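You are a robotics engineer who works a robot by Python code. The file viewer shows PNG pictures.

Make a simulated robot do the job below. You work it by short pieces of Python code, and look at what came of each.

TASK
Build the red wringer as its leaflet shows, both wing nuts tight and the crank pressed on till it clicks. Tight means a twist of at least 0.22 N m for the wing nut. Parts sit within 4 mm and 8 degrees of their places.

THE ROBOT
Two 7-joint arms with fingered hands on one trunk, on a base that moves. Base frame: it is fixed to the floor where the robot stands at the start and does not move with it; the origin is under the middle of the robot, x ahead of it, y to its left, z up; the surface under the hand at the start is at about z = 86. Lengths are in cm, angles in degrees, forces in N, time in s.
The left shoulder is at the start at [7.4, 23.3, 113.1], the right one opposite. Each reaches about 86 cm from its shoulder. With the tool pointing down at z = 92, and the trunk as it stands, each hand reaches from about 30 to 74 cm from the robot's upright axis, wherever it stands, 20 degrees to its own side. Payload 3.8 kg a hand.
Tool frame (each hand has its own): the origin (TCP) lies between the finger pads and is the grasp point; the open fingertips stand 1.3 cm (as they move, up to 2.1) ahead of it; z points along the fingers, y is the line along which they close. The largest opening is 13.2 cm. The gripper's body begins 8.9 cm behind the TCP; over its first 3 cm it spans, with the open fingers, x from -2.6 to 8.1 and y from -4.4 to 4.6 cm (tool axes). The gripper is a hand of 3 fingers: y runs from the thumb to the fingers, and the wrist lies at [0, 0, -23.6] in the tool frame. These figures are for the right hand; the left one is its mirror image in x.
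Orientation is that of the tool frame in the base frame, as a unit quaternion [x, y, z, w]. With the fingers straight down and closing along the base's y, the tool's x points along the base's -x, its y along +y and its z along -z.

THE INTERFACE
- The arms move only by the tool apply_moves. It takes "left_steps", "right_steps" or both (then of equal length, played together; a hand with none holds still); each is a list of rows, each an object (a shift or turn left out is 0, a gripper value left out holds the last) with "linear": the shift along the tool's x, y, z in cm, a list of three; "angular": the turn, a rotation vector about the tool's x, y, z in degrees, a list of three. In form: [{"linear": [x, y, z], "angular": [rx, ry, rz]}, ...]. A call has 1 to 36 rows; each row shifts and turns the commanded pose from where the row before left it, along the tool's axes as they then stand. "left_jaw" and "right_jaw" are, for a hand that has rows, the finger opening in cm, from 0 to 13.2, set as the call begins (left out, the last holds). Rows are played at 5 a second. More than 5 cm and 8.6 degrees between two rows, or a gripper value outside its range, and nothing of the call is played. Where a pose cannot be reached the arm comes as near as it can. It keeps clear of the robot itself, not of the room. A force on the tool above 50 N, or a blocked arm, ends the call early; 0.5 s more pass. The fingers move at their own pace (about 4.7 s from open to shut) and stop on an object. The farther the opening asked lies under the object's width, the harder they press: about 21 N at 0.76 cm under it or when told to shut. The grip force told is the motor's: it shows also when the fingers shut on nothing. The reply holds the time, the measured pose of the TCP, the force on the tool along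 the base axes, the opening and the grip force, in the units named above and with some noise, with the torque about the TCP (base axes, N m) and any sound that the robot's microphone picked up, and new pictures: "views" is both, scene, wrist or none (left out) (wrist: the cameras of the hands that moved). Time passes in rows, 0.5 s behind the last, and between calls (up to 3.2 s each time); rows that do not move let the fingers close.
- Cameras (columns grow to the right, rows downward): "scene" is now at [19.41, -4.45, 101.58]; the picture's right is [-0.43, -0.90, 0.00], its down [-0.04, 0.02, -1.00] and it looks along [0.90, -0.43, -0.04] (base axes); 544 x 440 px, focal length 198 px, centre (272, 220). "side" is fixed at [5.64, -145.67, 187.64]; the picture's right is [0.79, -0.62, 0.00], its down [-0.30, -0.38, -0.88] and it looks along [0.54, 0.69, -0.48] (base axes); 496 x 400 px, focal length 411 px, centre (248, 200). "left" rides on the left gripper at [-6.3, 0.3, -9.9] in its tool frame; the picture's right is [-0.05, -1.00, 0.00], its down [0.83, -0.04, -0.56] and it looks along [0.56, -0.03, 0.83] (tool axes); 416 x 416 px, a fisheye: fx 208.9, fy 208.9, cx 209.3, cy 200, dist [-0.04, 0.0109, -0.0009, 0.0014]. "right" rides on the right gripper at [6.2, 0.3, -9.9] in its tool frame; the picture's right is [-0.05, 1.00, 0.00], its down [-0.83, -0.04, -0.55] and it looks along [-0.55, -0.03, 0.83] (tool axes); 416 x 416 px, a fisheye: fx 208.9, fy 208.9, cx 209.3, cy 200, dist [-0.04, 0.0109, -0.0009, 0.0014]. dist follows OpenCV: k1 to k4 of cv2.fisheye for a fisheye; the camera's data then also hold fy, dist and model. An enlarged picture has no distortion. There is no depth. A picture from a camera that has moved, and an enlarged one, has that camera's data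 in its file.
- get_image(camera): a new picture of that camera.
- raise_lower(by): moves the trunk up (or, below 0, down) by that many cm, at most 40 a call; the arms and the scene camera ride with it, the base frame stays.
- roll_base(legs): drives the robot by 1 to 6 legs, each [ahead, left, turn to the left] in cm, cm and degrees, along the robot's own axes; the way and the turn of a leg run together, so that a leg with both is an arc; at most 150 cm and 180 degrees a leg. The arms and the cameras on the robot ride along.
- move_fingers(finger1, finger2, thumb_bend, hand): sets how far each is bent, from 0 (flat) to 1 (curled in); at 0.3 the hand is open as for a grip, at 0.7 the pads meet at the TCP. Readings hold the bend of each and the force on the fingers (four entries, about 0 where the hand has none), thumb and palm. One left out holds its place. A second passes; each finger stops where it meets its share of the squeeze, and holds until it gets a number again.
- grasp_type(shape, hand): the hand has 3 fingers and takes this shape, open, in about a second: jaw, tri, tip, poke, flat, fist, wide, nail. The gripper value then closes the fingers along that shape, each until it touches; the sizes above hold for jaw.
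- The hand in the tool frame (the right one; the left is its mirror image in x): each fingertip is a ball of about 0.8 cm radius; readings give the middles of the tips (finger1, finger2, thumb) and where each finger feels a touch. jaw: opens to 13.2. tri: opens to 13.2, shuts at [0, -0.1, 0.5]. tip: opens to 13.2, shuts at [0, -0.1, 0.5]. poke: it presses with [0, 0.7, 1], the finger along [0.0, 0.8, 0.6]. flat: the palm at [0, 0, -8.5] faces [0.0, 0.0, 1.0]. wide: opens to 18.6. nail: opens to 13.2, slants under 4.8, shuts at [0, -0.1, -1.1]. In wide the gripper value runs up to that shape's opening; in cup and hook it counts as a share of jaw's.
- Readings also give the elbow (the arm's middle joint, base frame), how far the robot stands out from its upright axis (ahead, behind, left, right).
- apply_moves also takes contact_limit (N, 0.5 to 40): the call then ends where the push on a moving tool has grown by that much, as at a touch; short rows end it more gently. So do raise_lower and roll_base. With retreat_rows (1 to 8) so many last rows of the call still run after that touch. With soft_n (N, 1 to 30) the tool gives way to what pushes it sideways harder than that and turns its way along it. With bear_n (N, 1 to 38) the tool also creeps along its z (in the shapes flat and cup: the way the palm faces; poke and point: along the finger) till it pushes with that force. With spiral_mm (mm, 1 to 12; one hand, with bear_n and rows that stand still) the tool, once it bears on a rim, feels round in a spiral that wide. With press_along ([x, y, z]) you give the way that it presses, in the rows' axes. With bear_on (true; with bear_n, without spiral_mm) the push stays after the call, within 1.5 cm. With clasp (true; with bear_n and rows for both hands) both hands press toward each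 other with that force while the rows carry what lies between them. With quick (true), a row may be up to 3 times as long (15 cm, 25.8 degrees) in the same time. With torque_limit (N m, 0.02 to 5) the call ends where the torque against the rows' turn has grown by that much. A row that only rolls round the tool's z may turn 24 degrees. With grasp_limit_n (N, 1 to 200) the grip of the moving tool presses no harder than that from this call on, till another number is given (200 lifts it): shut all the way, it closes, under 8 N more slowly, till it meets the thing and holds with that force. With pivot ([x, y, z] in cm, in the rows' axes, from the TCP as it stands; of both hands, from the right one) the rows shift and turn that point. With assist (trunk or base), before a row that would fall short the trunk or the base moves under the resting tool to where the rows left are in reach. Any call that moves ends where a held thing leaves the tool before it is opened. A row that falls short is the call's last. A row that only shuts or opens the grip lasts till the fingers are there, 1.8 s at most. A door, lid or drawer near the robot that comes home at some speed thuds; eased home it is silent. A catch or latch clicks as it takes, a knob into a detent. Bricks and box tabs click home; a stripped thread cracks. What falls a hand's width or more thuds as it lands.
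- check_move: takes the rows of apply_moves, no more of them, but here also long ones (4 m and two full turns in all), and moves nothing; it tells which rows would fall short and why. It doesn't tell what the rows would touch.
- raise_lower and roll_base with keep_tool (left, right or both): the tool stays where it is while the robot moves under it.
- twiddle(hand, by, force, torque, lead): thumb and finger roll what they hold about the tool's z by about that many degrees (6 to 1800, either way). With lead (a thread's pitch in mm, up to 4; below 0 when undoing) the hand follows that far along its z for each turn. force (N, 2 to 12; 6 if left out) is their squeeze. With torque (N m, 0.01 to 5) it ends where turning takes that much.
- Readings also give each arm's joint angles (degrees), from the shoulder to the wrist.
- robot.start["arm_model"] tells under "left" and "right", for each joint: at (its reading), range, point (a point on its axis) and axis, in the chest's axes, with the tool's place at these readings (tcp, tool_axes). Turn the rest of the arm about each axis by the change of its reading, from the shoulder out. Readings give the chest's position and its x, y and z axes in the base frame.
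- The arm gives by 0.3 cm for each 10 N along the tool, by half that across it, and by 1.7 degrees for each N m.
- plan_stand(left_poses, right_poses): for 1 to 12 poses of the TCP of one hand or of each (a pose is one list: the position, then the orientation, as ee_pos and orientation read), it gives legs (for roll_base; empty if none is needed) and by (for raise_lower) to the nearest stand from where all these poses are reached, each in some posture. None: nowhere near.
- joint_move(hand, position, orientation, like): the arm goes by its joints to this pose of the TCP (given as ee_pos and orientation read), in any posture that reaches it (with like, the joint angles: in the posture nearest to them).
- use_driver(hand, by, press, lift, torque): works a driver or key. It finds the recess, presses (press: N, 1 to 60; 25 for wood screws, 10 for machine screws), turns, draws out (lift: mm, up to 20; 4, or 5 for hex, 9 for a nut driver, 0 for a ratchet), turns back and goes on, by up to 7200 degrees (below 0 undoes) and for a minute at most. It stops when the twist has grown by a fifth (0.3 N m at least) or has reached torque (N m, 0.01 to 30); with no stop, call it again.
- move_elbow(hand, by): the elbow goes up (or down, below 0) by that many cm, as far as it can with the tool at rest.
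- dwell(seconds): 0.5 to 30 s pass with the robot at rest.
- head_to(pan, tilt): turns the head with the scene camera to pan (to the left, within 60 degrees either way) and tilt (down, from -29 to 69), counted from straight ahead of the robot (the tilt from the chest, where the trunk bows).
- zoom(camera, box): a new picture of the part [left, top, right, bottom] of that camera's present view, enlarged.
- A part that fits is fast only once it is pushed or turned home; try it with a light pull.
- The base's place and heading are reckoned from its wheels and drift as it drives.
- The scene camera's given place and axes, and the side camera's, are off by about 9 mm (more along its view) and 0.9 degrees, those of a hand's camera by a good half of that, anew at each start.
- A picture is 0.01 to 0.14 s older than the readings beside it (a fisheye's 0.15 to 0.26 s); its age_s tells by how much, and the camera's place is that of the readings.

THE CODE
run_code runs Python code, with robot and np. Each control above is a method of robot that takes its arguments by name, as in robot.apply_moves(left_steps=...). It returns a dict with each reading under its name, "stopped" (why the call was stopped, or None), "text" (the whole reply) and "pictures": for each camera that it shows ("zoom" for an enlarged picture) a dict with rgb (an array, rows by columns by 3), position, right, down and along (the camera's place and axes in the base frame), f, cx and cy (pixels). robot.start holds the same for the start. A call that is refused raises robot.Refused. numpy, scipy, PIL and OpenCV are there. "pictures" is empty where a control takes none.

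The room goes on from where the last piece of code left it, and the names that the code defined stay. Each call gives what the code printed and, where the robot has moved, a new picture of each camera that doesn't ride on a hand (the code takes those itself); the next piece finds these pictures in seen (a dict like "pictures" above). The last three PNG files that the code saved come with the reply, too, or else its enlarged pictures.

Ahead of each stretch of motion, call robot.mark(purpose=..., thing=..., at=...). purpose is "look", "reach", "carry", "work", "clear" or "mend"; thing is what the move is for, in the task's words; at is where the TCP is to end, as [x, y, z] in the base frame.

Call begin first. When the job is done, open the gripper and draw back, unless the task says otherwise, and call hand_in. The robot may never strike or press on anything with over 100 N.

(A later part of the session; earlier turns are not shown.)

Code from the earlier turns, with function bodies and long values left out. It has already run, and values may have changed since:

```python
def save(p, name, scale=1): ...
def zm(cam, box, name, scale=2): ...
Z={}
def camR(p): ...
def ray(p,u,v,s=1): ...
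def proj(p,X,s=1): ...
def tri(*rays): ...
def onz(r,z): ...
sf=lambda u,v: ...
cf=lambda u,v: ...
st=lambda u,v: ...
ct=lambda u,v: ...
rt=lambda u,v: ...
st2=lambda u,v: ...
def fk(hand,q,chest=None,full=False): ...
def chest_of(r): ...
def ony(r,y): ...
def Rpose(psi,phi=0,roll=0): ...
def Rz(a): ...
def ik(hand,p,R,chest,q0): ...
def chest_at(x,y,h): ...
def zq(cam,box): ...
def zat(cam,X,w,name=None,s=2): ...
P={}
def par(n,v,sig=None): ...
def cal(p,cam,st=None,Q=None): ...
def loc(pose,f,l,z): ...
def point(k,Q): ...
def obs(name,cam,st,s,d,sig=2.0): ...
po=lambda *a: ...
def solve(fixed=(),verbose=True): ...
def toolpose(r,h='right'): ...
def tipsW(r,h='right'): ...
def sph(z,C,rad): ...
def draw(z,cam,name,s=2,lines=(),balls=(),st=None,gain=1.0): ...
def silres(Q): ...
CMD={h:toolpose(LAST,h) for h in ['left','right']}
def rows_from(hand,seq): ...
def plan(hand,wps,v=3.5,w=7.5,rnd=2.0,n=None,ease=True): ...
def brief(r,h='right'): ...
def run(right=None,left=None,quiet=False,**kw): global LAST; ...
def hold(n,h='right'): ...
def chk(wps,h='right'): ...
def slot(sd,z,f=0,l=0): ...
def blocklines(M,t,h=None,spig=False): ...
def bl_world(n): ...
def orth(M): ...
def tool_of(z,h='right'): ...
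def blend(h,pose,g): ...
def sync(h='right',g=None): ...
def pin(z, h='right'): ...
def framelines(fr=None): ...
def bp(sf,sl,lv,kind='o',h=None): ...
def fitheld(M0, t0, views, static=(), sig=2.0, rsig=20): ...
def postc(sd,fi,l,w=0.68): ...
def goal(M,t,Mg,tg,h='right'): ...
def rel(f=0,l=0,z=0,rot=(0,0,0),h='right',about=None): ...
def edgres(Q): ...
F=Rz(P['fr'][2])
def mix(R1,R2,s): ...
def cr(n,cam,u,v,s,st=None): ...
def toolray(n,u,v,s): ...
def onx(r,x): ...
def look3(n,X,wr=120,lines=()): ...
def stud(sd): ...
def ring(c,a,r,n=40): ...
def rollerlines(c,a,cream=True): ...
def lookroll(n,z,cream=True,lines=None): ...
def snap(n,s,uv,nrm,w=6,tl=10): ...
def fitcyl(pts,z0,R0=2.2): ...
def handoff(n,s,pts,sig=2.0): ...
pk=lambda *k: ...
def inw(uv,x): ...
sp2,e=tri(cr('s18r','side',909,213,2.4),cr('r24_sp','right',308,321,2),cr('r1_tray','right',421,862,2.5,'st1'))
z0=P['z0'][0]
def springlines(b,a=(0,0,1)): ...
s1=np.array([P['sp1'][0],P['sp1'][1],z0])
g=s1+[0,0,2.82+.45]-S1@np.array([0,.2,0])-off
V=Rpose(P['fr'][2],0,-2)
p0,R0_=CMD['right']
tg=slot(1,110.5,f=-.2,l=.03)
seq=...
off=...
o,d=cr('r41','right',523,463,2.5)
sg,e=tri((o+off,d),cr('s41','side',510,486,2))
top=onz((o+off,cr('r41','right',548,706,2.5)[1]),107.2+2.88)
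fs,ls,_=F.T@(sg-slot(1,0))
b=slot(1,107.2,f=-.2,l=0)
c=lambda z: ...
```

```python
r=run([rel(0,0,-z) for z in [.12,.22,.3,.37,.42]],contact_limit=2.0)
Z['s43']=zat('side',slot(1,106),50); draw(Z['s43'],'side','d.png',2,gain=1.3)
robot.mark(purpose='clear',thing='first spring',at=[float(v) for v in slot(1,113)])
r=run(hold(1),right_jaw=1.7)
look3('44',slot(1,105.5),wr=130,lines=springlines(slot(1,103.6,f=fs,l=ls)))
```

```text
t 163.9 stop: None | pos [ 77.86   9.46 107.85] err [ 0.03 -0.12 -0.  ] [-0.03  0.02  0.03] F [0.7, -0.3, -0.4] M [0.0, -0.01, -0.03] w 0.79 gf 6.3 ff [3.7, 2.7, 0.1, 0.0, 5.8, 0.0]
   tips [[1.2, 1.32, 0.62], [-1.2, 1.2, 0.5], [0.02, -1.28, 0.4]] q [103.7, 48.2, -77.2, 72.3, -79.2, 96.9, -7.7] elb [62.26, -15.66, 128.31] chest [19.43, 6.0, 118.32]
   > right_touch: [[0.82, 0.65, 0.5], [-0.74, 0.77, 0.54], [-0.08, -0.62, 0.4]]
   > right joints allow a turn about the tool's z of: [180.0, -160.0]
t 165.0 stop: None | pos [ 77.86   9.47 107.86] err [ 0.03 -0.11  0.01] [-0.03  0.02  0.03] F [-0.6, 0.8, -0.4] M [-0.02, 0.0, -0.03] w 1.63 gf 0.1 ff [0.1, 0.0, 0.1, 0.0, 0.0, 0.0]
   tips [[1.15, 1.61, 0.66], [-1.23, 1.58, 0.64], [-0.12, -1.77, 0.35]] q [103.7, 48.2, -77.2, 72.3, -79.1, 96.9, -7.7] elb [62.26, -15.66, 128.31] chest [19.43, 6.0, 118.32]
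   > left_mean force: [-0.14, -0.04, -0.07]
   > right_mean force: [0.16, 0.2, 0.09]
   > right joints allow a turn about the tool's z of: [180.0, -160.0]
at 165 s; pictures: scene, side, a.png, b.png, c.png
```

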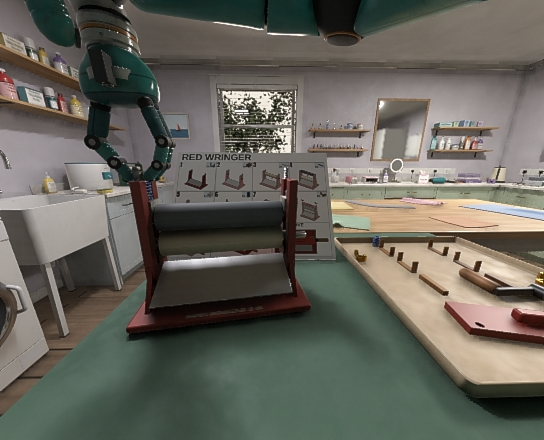

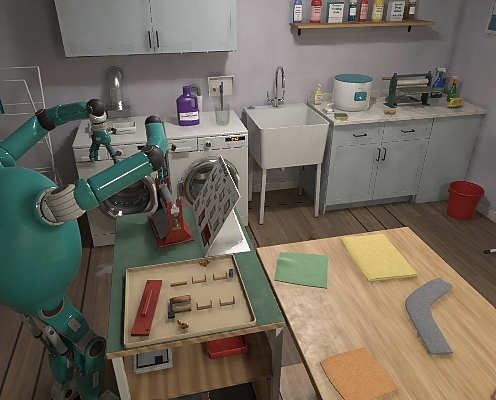

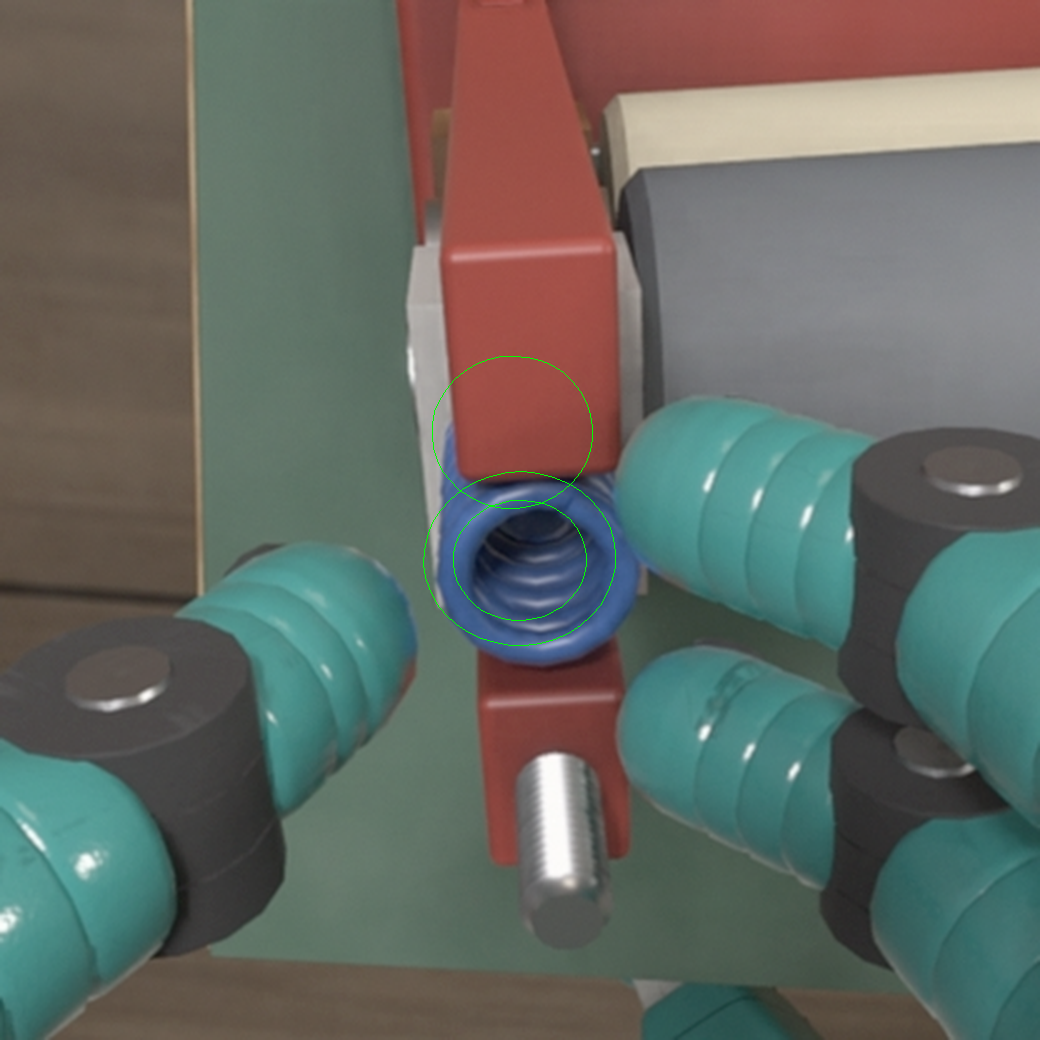

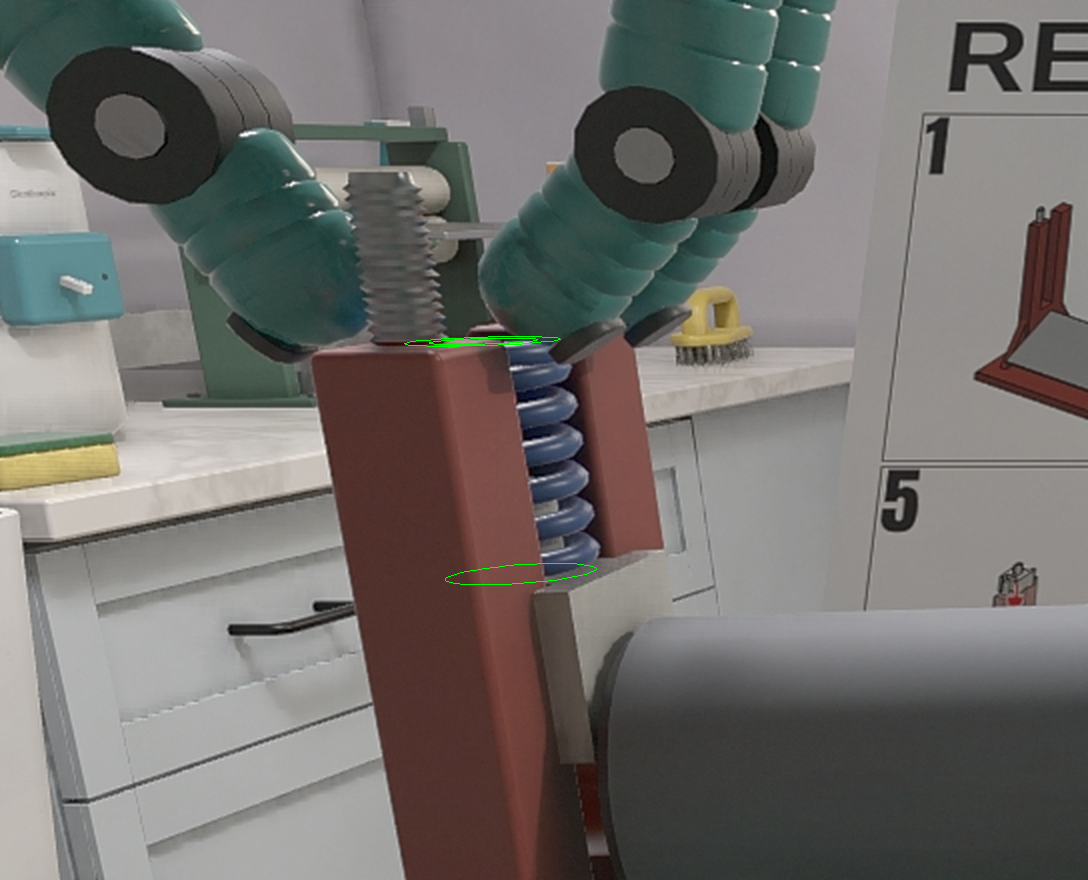

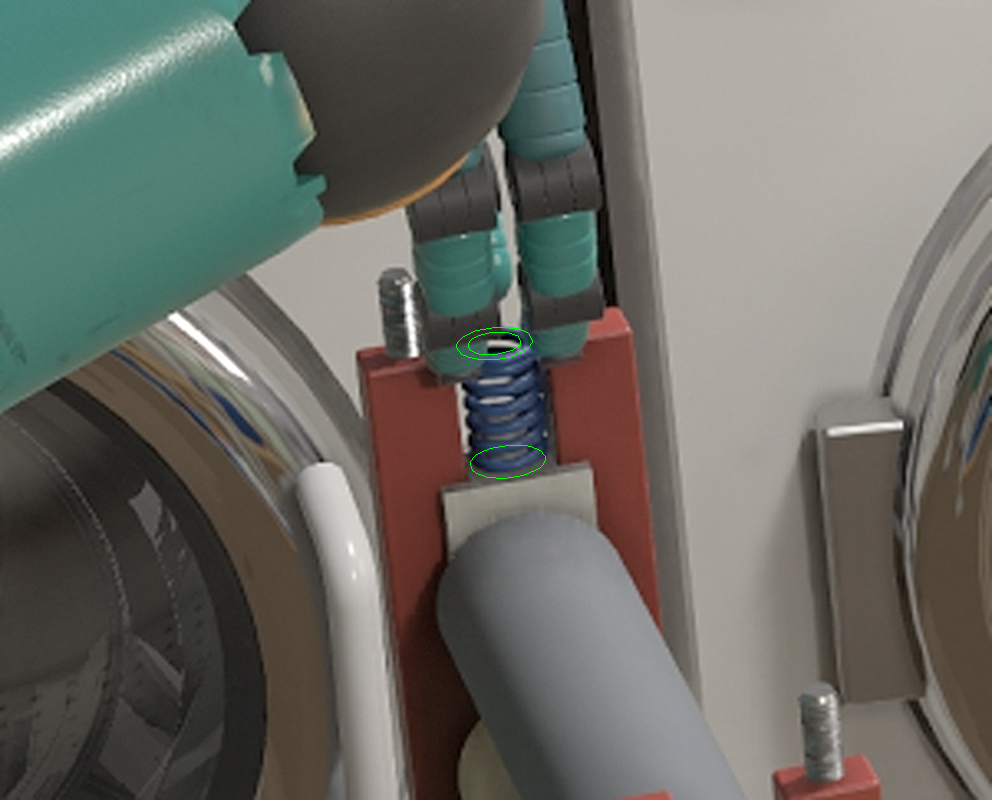

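```python
S2=Rpose(-25,0,-2); s2=np.array([sp2[0],sp2[1],z0]); g=s2+[0,0,2.82+.45]-S2@np.array([0,.2,0]); p0,R0_=CMD['right']
robot.mark(purpose='reach',thing='second spring',at=[float(v) for v in g])
seq=plan('right',[(p0+[0,0,6.5],R0_),([68.5,-22,113],mix(R0_,S2,.6)),(g+[-1,0,11],S2),(g+[-.1,0,2.8],S2)],v=3.4,rnd=1.6)
print(len(seq),[np.round(s[0],1).tolist() for s in seq])
r=run(seq+seq[-1:],right_jaw=2.5); sync()
Z['r45']=pin(zat('right',g-[0,0,1],130)); draw(Z['r45'],'right','a.png',2.5,lines=springlines(s2),gain=1.2)
Z['c45']=zat('scene',g,91); draw(Z['c45'],'scene','b.png',2,gain=1.2,lines=springlines(s2),balls=[(t,.75) for t in np.array(r['right_fingertips'])@CMD['right'][1].T+CMD['right'][0]])
```

```text
24 [[77.8, 9.6, 109.5], [77.8, 9.4, 112.7], [77.3, 7.7, 114.2], [76.4, 4.6, 114.1], [75.4, 1.4, 114.0], [74.5, -1.8, 113.9], [73.5, -5.0, 113.7], [72.6, -8.2, 113.6], [71.6, -11.4, 113.5], [70.7, -14.6, 113.3], [69.7, -17.8, 113.2], [68.9, -20.9, 112.9], [69.1, -23.9, 111.9], [69.9, -26.8, 110.5], [70.7, -29.7, 108.9], [71.5, -32.5, 107.4], [72.3, -35.4, 105.9], [73.2, -38.2, 104.4], [74.0, -41.1, 102.9], [74.8, -43.8, 101.3], [75.3, -45.1, 98.8], [75.7, -45.2, 95.5], [76.0, -45.2, 93.3], [76.1, -45.2, 92.5]]
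t 170.3 stop: None | pos [ 76.04 -45.07  92.64] err [-0.01  0.1   0.13] [-0.04 -0.2  -0.07] F [0.3, -0.2, 0.1] M [0.02, 0.01, -0.03] w 2.44 gf 0.1 ff [0.1, 0.0, 0.1, 0.0, 0.1, 0.0]
   tips [[1.18, 2.02, 0.46], [-1.19, 2.06, 0.56], [0.0, -2.09, 0.38]] q [74.0, 101.8, -94.5, 72.0, -67.2, 68.9, -63.7] elb [48.09, -41.81, 125.98] chest [19.42, 6.07, 118.21]
   > right joints allow a turn about the tool's z of: [230.0, -110.0]
sync [ 76.05 -45.15  92.53] meas-cmd [0.   0.07 0.08] [-0.02 -0.16 -0.12]
at 170 s; pictures: scene, side, a.png, b.png
```

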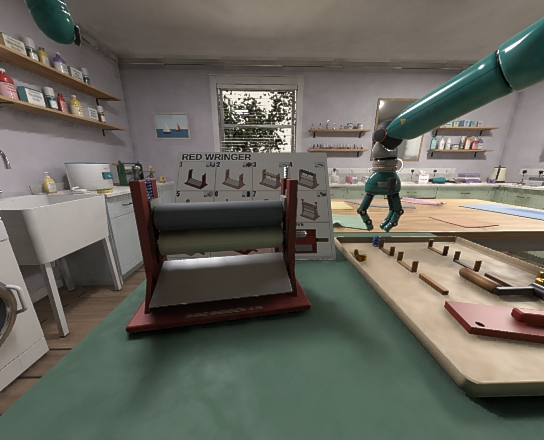

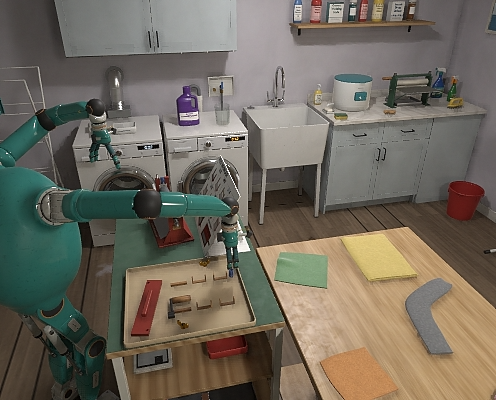

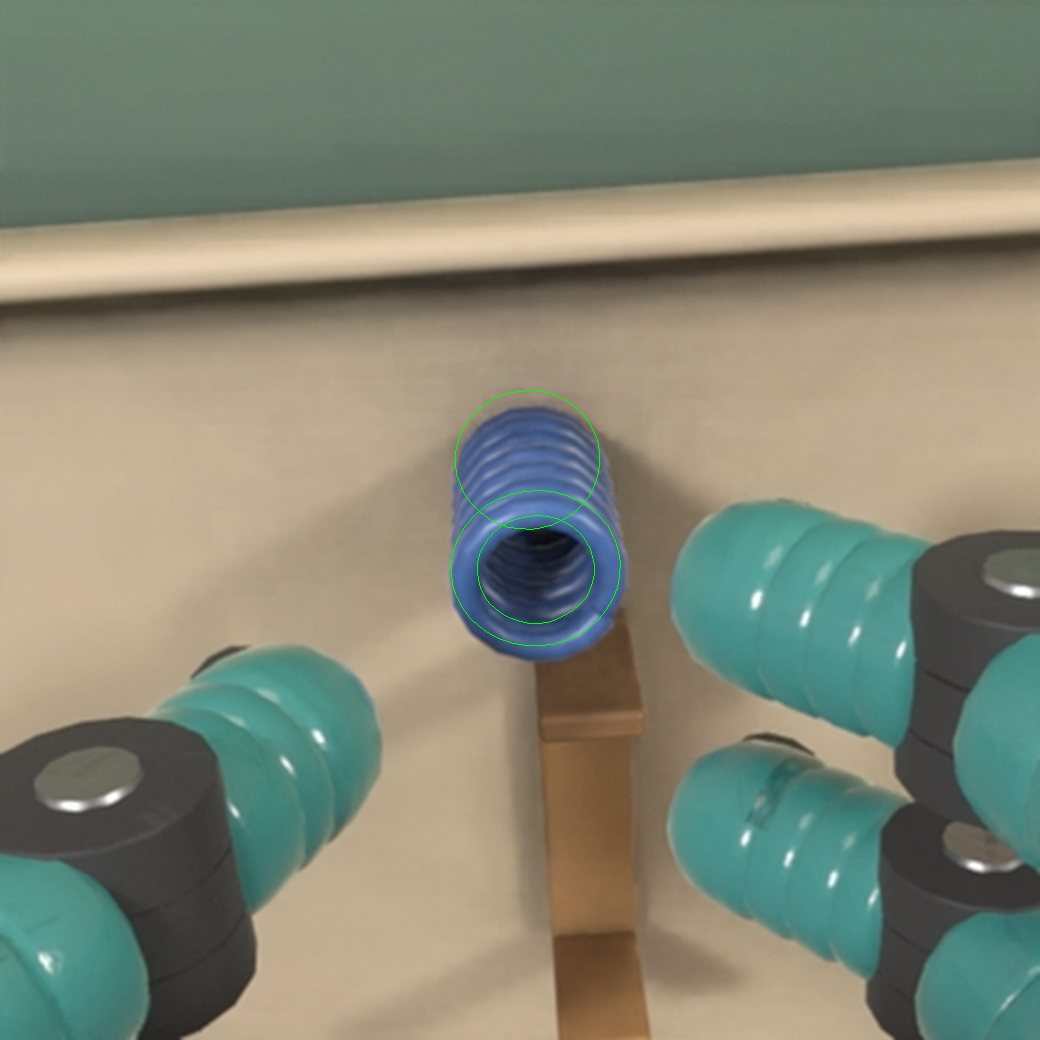

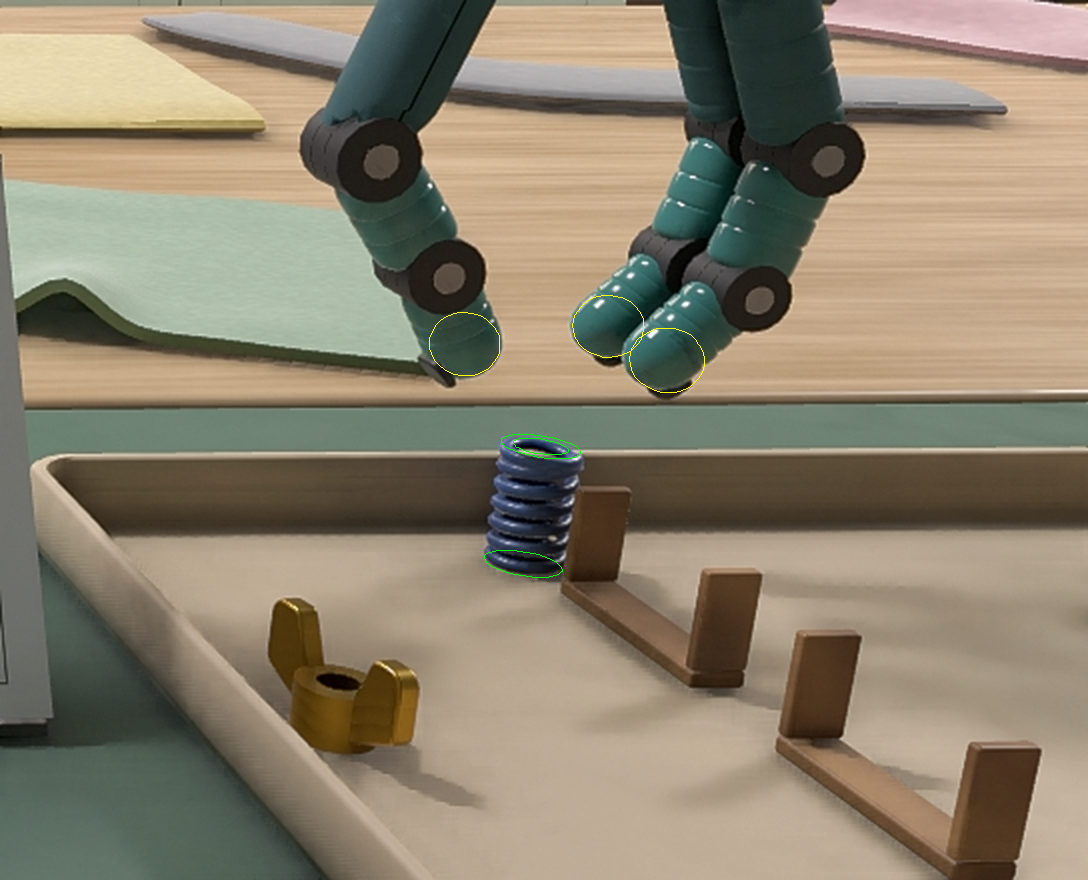

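```python
off=(s2+[0,0,2.88])-onz(cr('r45','right',539,580,2.5),z0+2.88); print(off, S2.T@(onz(cr('r45','right',644,712,2.5),z0+2.45)+off-s2))
g=s2+[0,0,2.8+.45]-S2@np.array([-.08,.22,0])-off
r=run(plan('right',[(g+[0,0,1.9],S2),(g,S2)],v=.7,rnd=0),contact_limit=2.5,quiet=True)
if not r['stopped']:
    r=run(hold(1),right_jaw=0,grasp_limit_n=7)
Z['r46']=pin(zat('right',g-[0,0,.5],110)); draw(Z['r46'],'right','a.png',2,gain=1.2,lines=springlines(s2-off))
ff=r['right_finger forces']
if .6<r['right_grip_width']<1.1 and min(ff[0],ff[1],ff[4])>1.2:
    V=Rpose(P['fr'][2],1,-2); p0,R0_=CMD['right']; tg=slot(-1,110.5,f=-.15,l=.08)
    robot.mark(purpose='carry',thing='second spring',at=[float(v) for v in slot(-1,108)])
    seq=[(p0+[0,0,.4],R0_)]+plan('right',[(p0+[0,0,9],R0_),([72,-33,110],mix(R0_,V,.5)),(tg+[-.5,-4,4],V),(tg+[0,0,3.3],V),(tg,V)],v=3,rnd=1.6)
    r=run(seq+seq[-1:]*2); sync()
    look3('47',slot(-1,107.3),wr=130,lines=framelines()+springlines(slot(-1,107.2)))
```

```text
[ 0.16 -0.05  0.  ] [-1.89  1.17 -2.41]
t 173.3 stop: None | pos [ 76.06 -45.18  89.77] err [-0.01 -0.04  0.08] [-0.04 -0.2  -0.07] F [0.6, -1.3, 0.9] M [0.02, -0.01, 0.01] w 0.89 gf 4.6 ff [2.3, 2.9, 0.0, 0.0, 3.7, 0.1]
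   tips [[1.17, 1.05, 0.52], [-1.18, 1.5, 0.57], [0.02, -1.32, 0.43]] q [70.8, 99.7, -95.3, 70.9, -65.9, 65.0, -64.3] elb [49.02, -41.37, 125.27] chest [19.43, 6.05, 118.21]
   > left_mean force: [-0.01, -0.17, 0.0]
   > right_mean force: [0.22, -0.41, 0.13]
   > right_touch: [[0.62, 0.68, 0.51], [-1.19, 1.1, 0.63], [-0.02, -0.52, 0.34]]
   > right joints allow a turn about the tool's z of: [240.0, -100.0]
t 177.8 stop: None | pos [ 71.4  -12.41 110.45] err [-0.01  0.15 -0.05] [ 0.09  0.24 -0.14] F [-1.0, 0.1, 0.3] M [-0.01, 0.0, 0.0] w 0.88 gf 4.6 ff [2.7, 1.6, 0.0, 0.0, 4.0, 0.0]
   tips [[1.17, 1.05, 0.52], [-1.21, 1.42, 0.55], [0.02, -1.32, 0.43]] q [100.1, 88.5, -75.2, 105.5, -71.8, 98.0, -14.0] elb [54.09, -35.94, 130.12] chest [19.45, 6.09, 118.19]
   > left_mean force: [0.54, -0.04, 0.13]
   > right_mean force: [0.26, 0.03, -0.47]
   > right_touch: [[0.74, 0.67, 0.53], [-0.74, 0.98, 0.5], [0.03, -0.46, 0.39]]
   > right joints allow a turn about the tool's z of: [190.0, -160.0]
sync [ 71.41 -12.54 110.49] meas-cmd [ 0.01  0.09 -0.04] [ 0.07  0.24 -0.18]
at 178 s; pictures: scene, side, a.png, b.png, c.png
```

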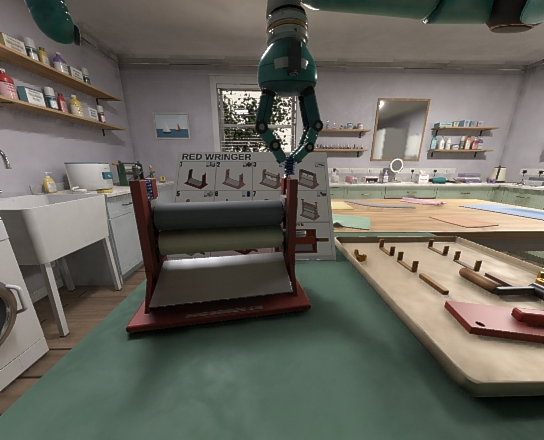

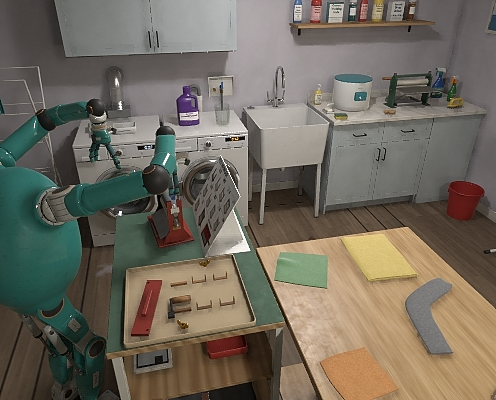

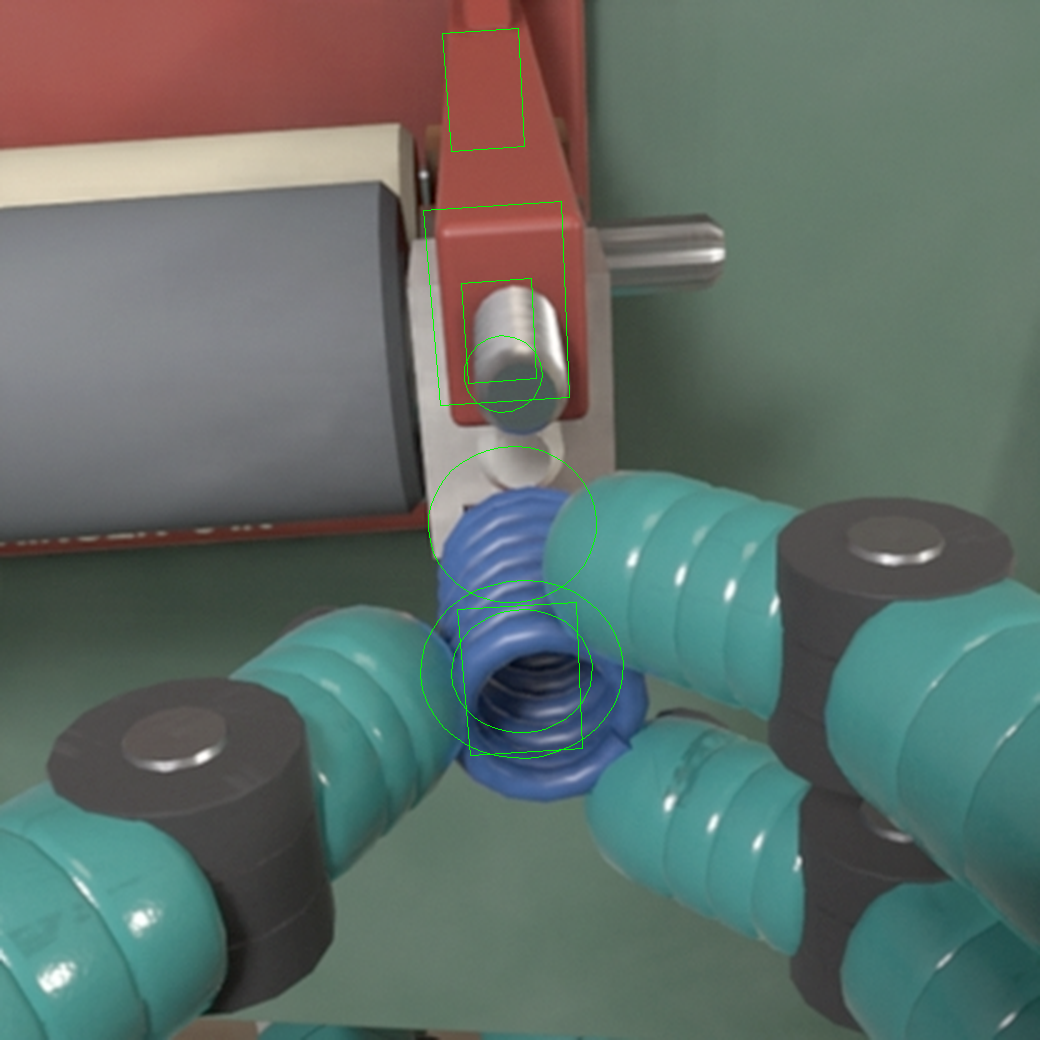

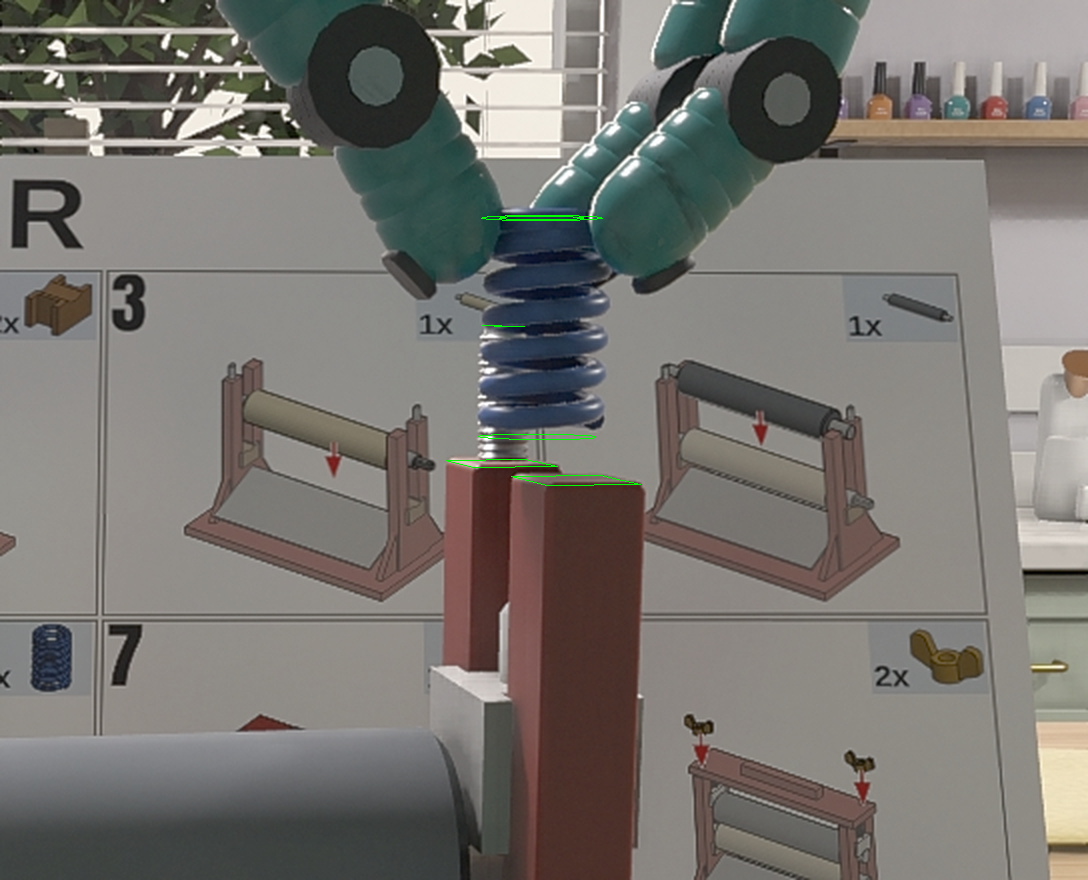

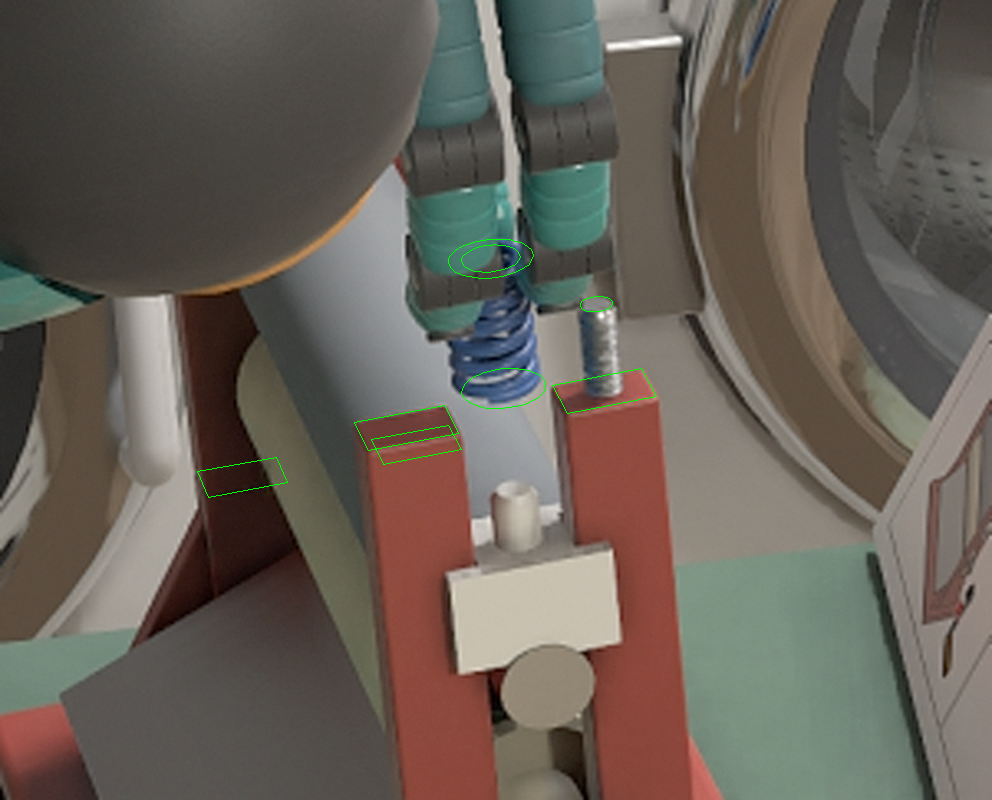

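```python
off=handoff('r47',2.5,[(postc(-1,2,1),(436,225)),(postc(-1,2,-1),(583,216)),(postc(-1,1,1),(451,427)),(postc(-1,1,-1),(590,419)),(stud(-1),(521,396))])
o,d=cr('r47','right',522,459,2.5); sg,e=tri((o+off,d),cr('s47','side',513,489,2)); print(F.T@(sg-slot(-1,0)),e)
top=onz((o+off,cr('r47','right',545,707,2.5)[1]),107.33+2.88); print('top',F.T@(top-slot(-1,0)))
fs,ls,_=F.T@(sg-slot(-1,0))
c=lambda z:rel(.14+fs,.035+ls,-z)
r=run([c(z) for z in [.1,.35,.7,1.1,1.5,1.9,2.2,2.33,2.33]],contact_limit=2.5,quiet=True)
look3('48',slot(-1,106),wr=130,lines=springlines(slot(-1,105.0,f=fs,l=ls)))
```

```text
hand off [ 0.17  0.09 -0.14  0.03 -0.03  0.03] rms 0.7592279936107523
[ -0.01  -0.01 104.84] [0.02, 0.02]
top [ -0.12  -0.03 110.21]
at 180 s; pictures: scene, side, a.png, b.png, c.png
```

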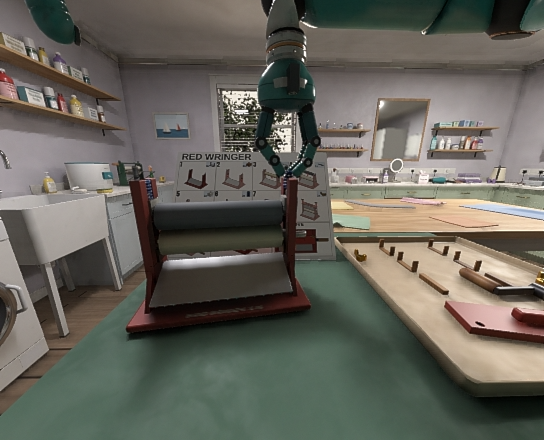

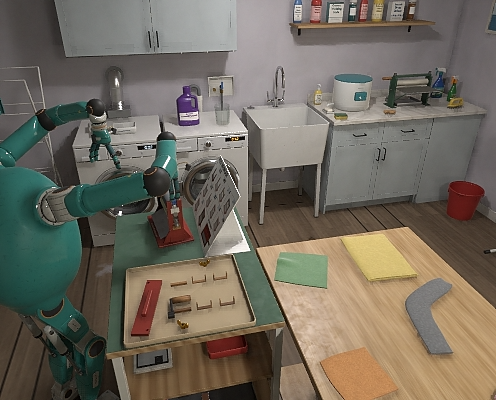

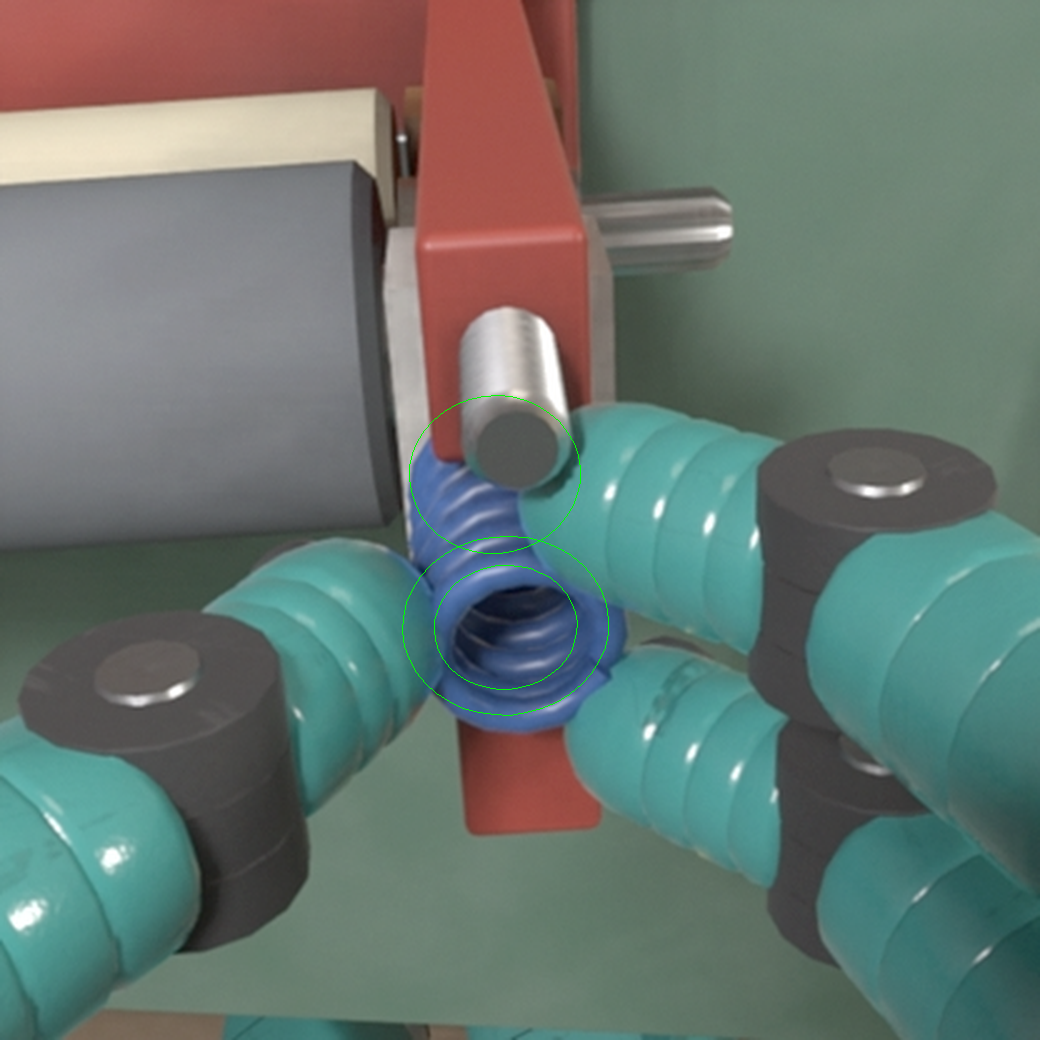

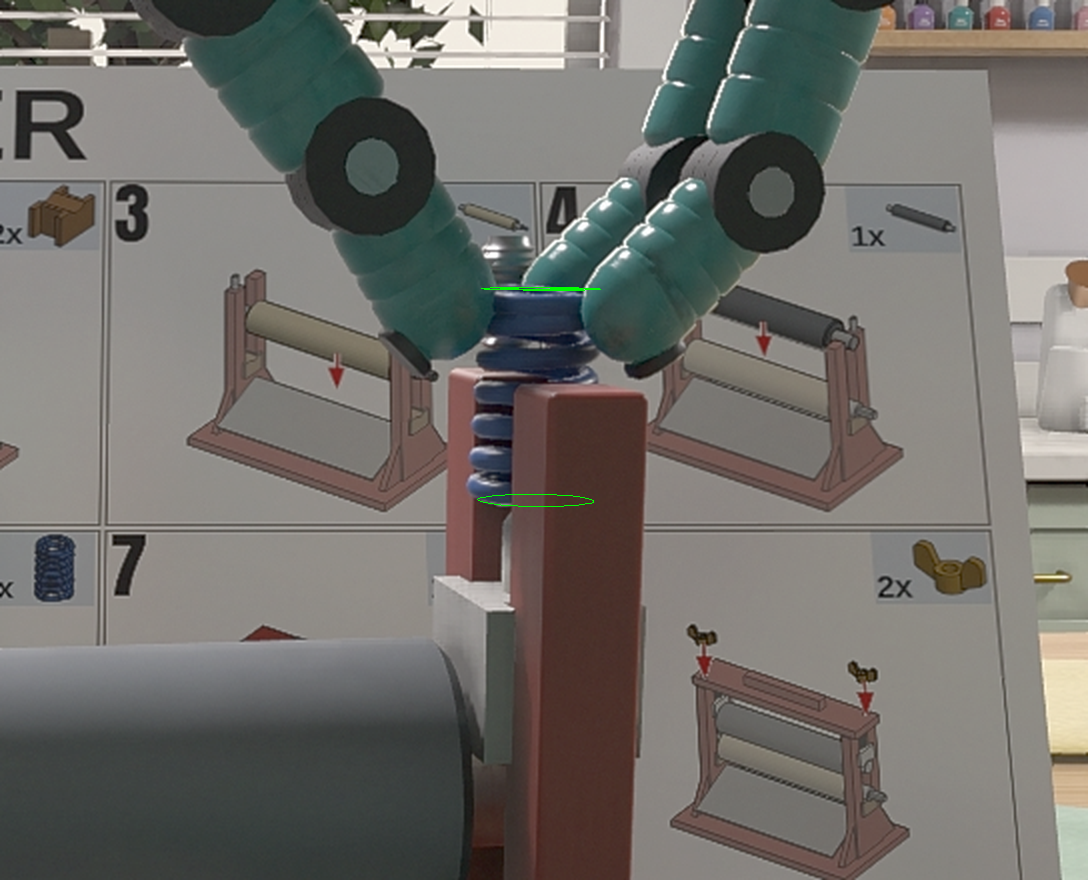

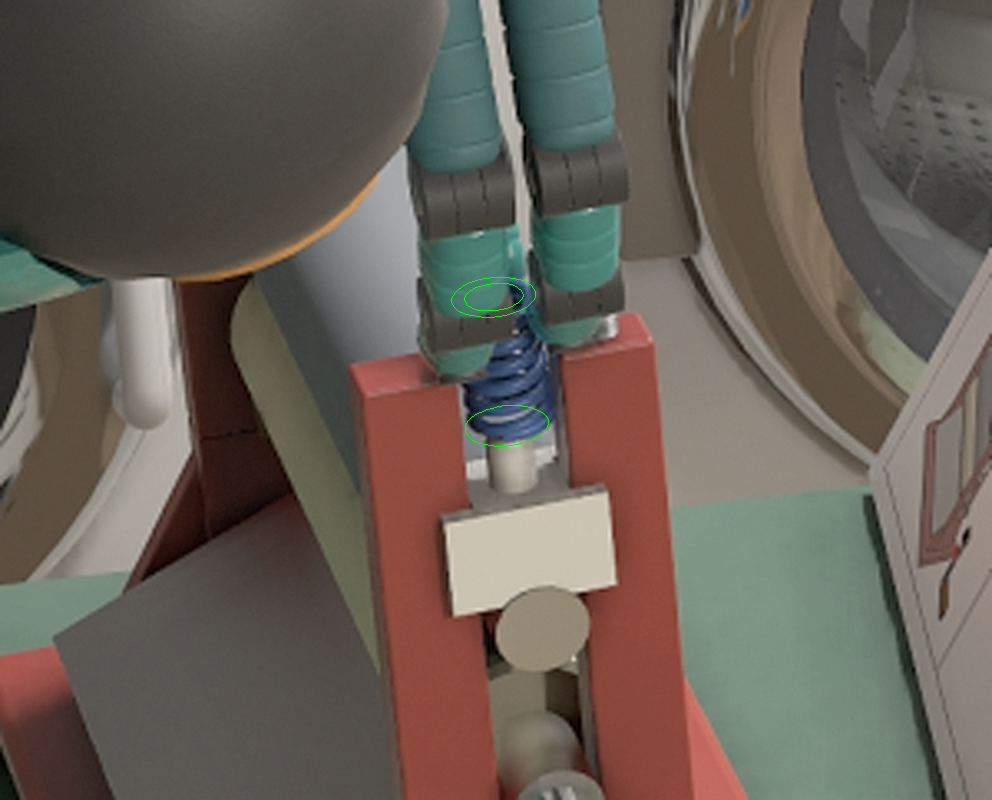

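```python
r=run([rel(0,-.13,-z) for z in [0,.03,.12,.22,.3,.37,.42]],contact_limit=2.0)
Z['c49']=zat('scene',slot(-1,106),91); draw(Z['c49'],'scene','b.png',2,gain=1.5,lines=springlines(slot(-1,104.58,f=fs,l=ls)))
```

```text
t 181.5 stop: None | pos [ 71.48 -12.68 107.8 ] err [-0.03 -0.    0.06] [-0.05  0.08 -0.09] F [-0.1, 0.5, 0.3] M [-0.04, -0.01, 0.01] w 0.88 gf 4.9 ff [2.4, 2.2, 0.0, 0.0, 4.3, 0.1]
   tips [[1.17, 1.05, 0.52], [-1.14, 1.38, 0.53], [0.02, -1.32, 0.43]] q [96.9, 88.9, -76.0, 107.2, -73.7, 94.4, -13.9] elb [54.03, -35.78, 129.08] chest [19.45, 6.08, 118.19]
   > right_touch: [[0.78, 0.78, 0.41], [-0.69, 0.89, 0.54], [0.0, -0.65, 0.41]]
   > right joints allow a turn about the tool's z of: [180.0, -160.0]
at 182 s; pictures: scene, side, b.png
```

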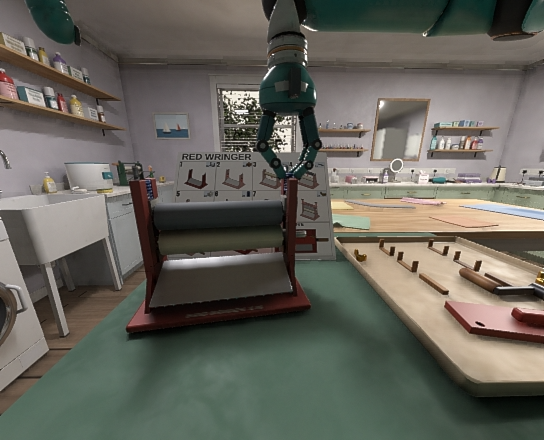

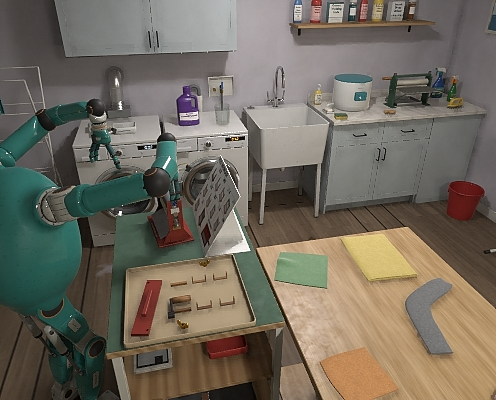

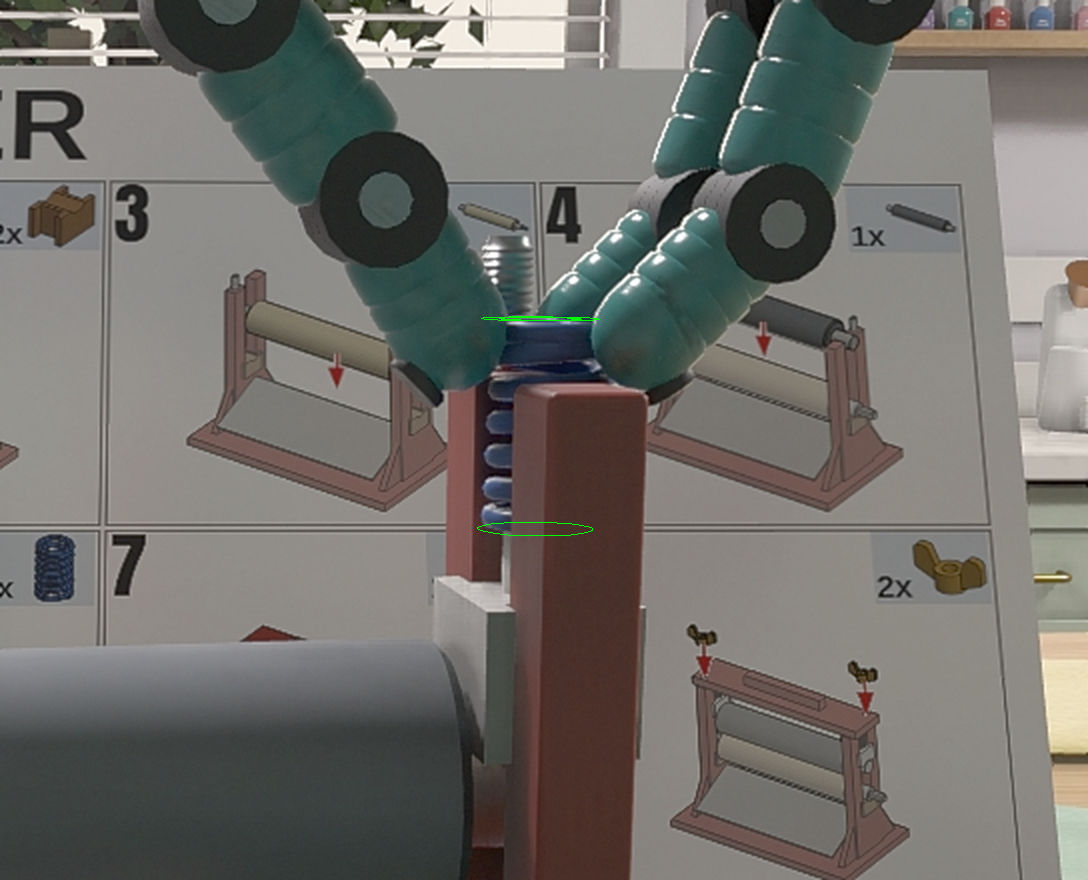

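```python
robot.mark(purpose='clear',thing='second spring',at=[float(v) for v in slot(-1,113)])
r=run(hold(1),right_jaw=1.7,quiet=True)
Z['s50']=zat('side',slot(-1,105),50); draw(Z['s50'],'side','a.png',1.5,gain=1.3,lines=springlines(slot(-1,103.6,f=fs,l=ls)))
Z['s50b']=zat('side',[43.7,-41,88],85); draw(Z['s50b'],'side','b.png',2.4,gain=1.2)
draw(Z['r1_bar'],'right','c.png',2.5)
```

```text
at 183 s; pictures: scene, side, a.png, b.png, c.png
```

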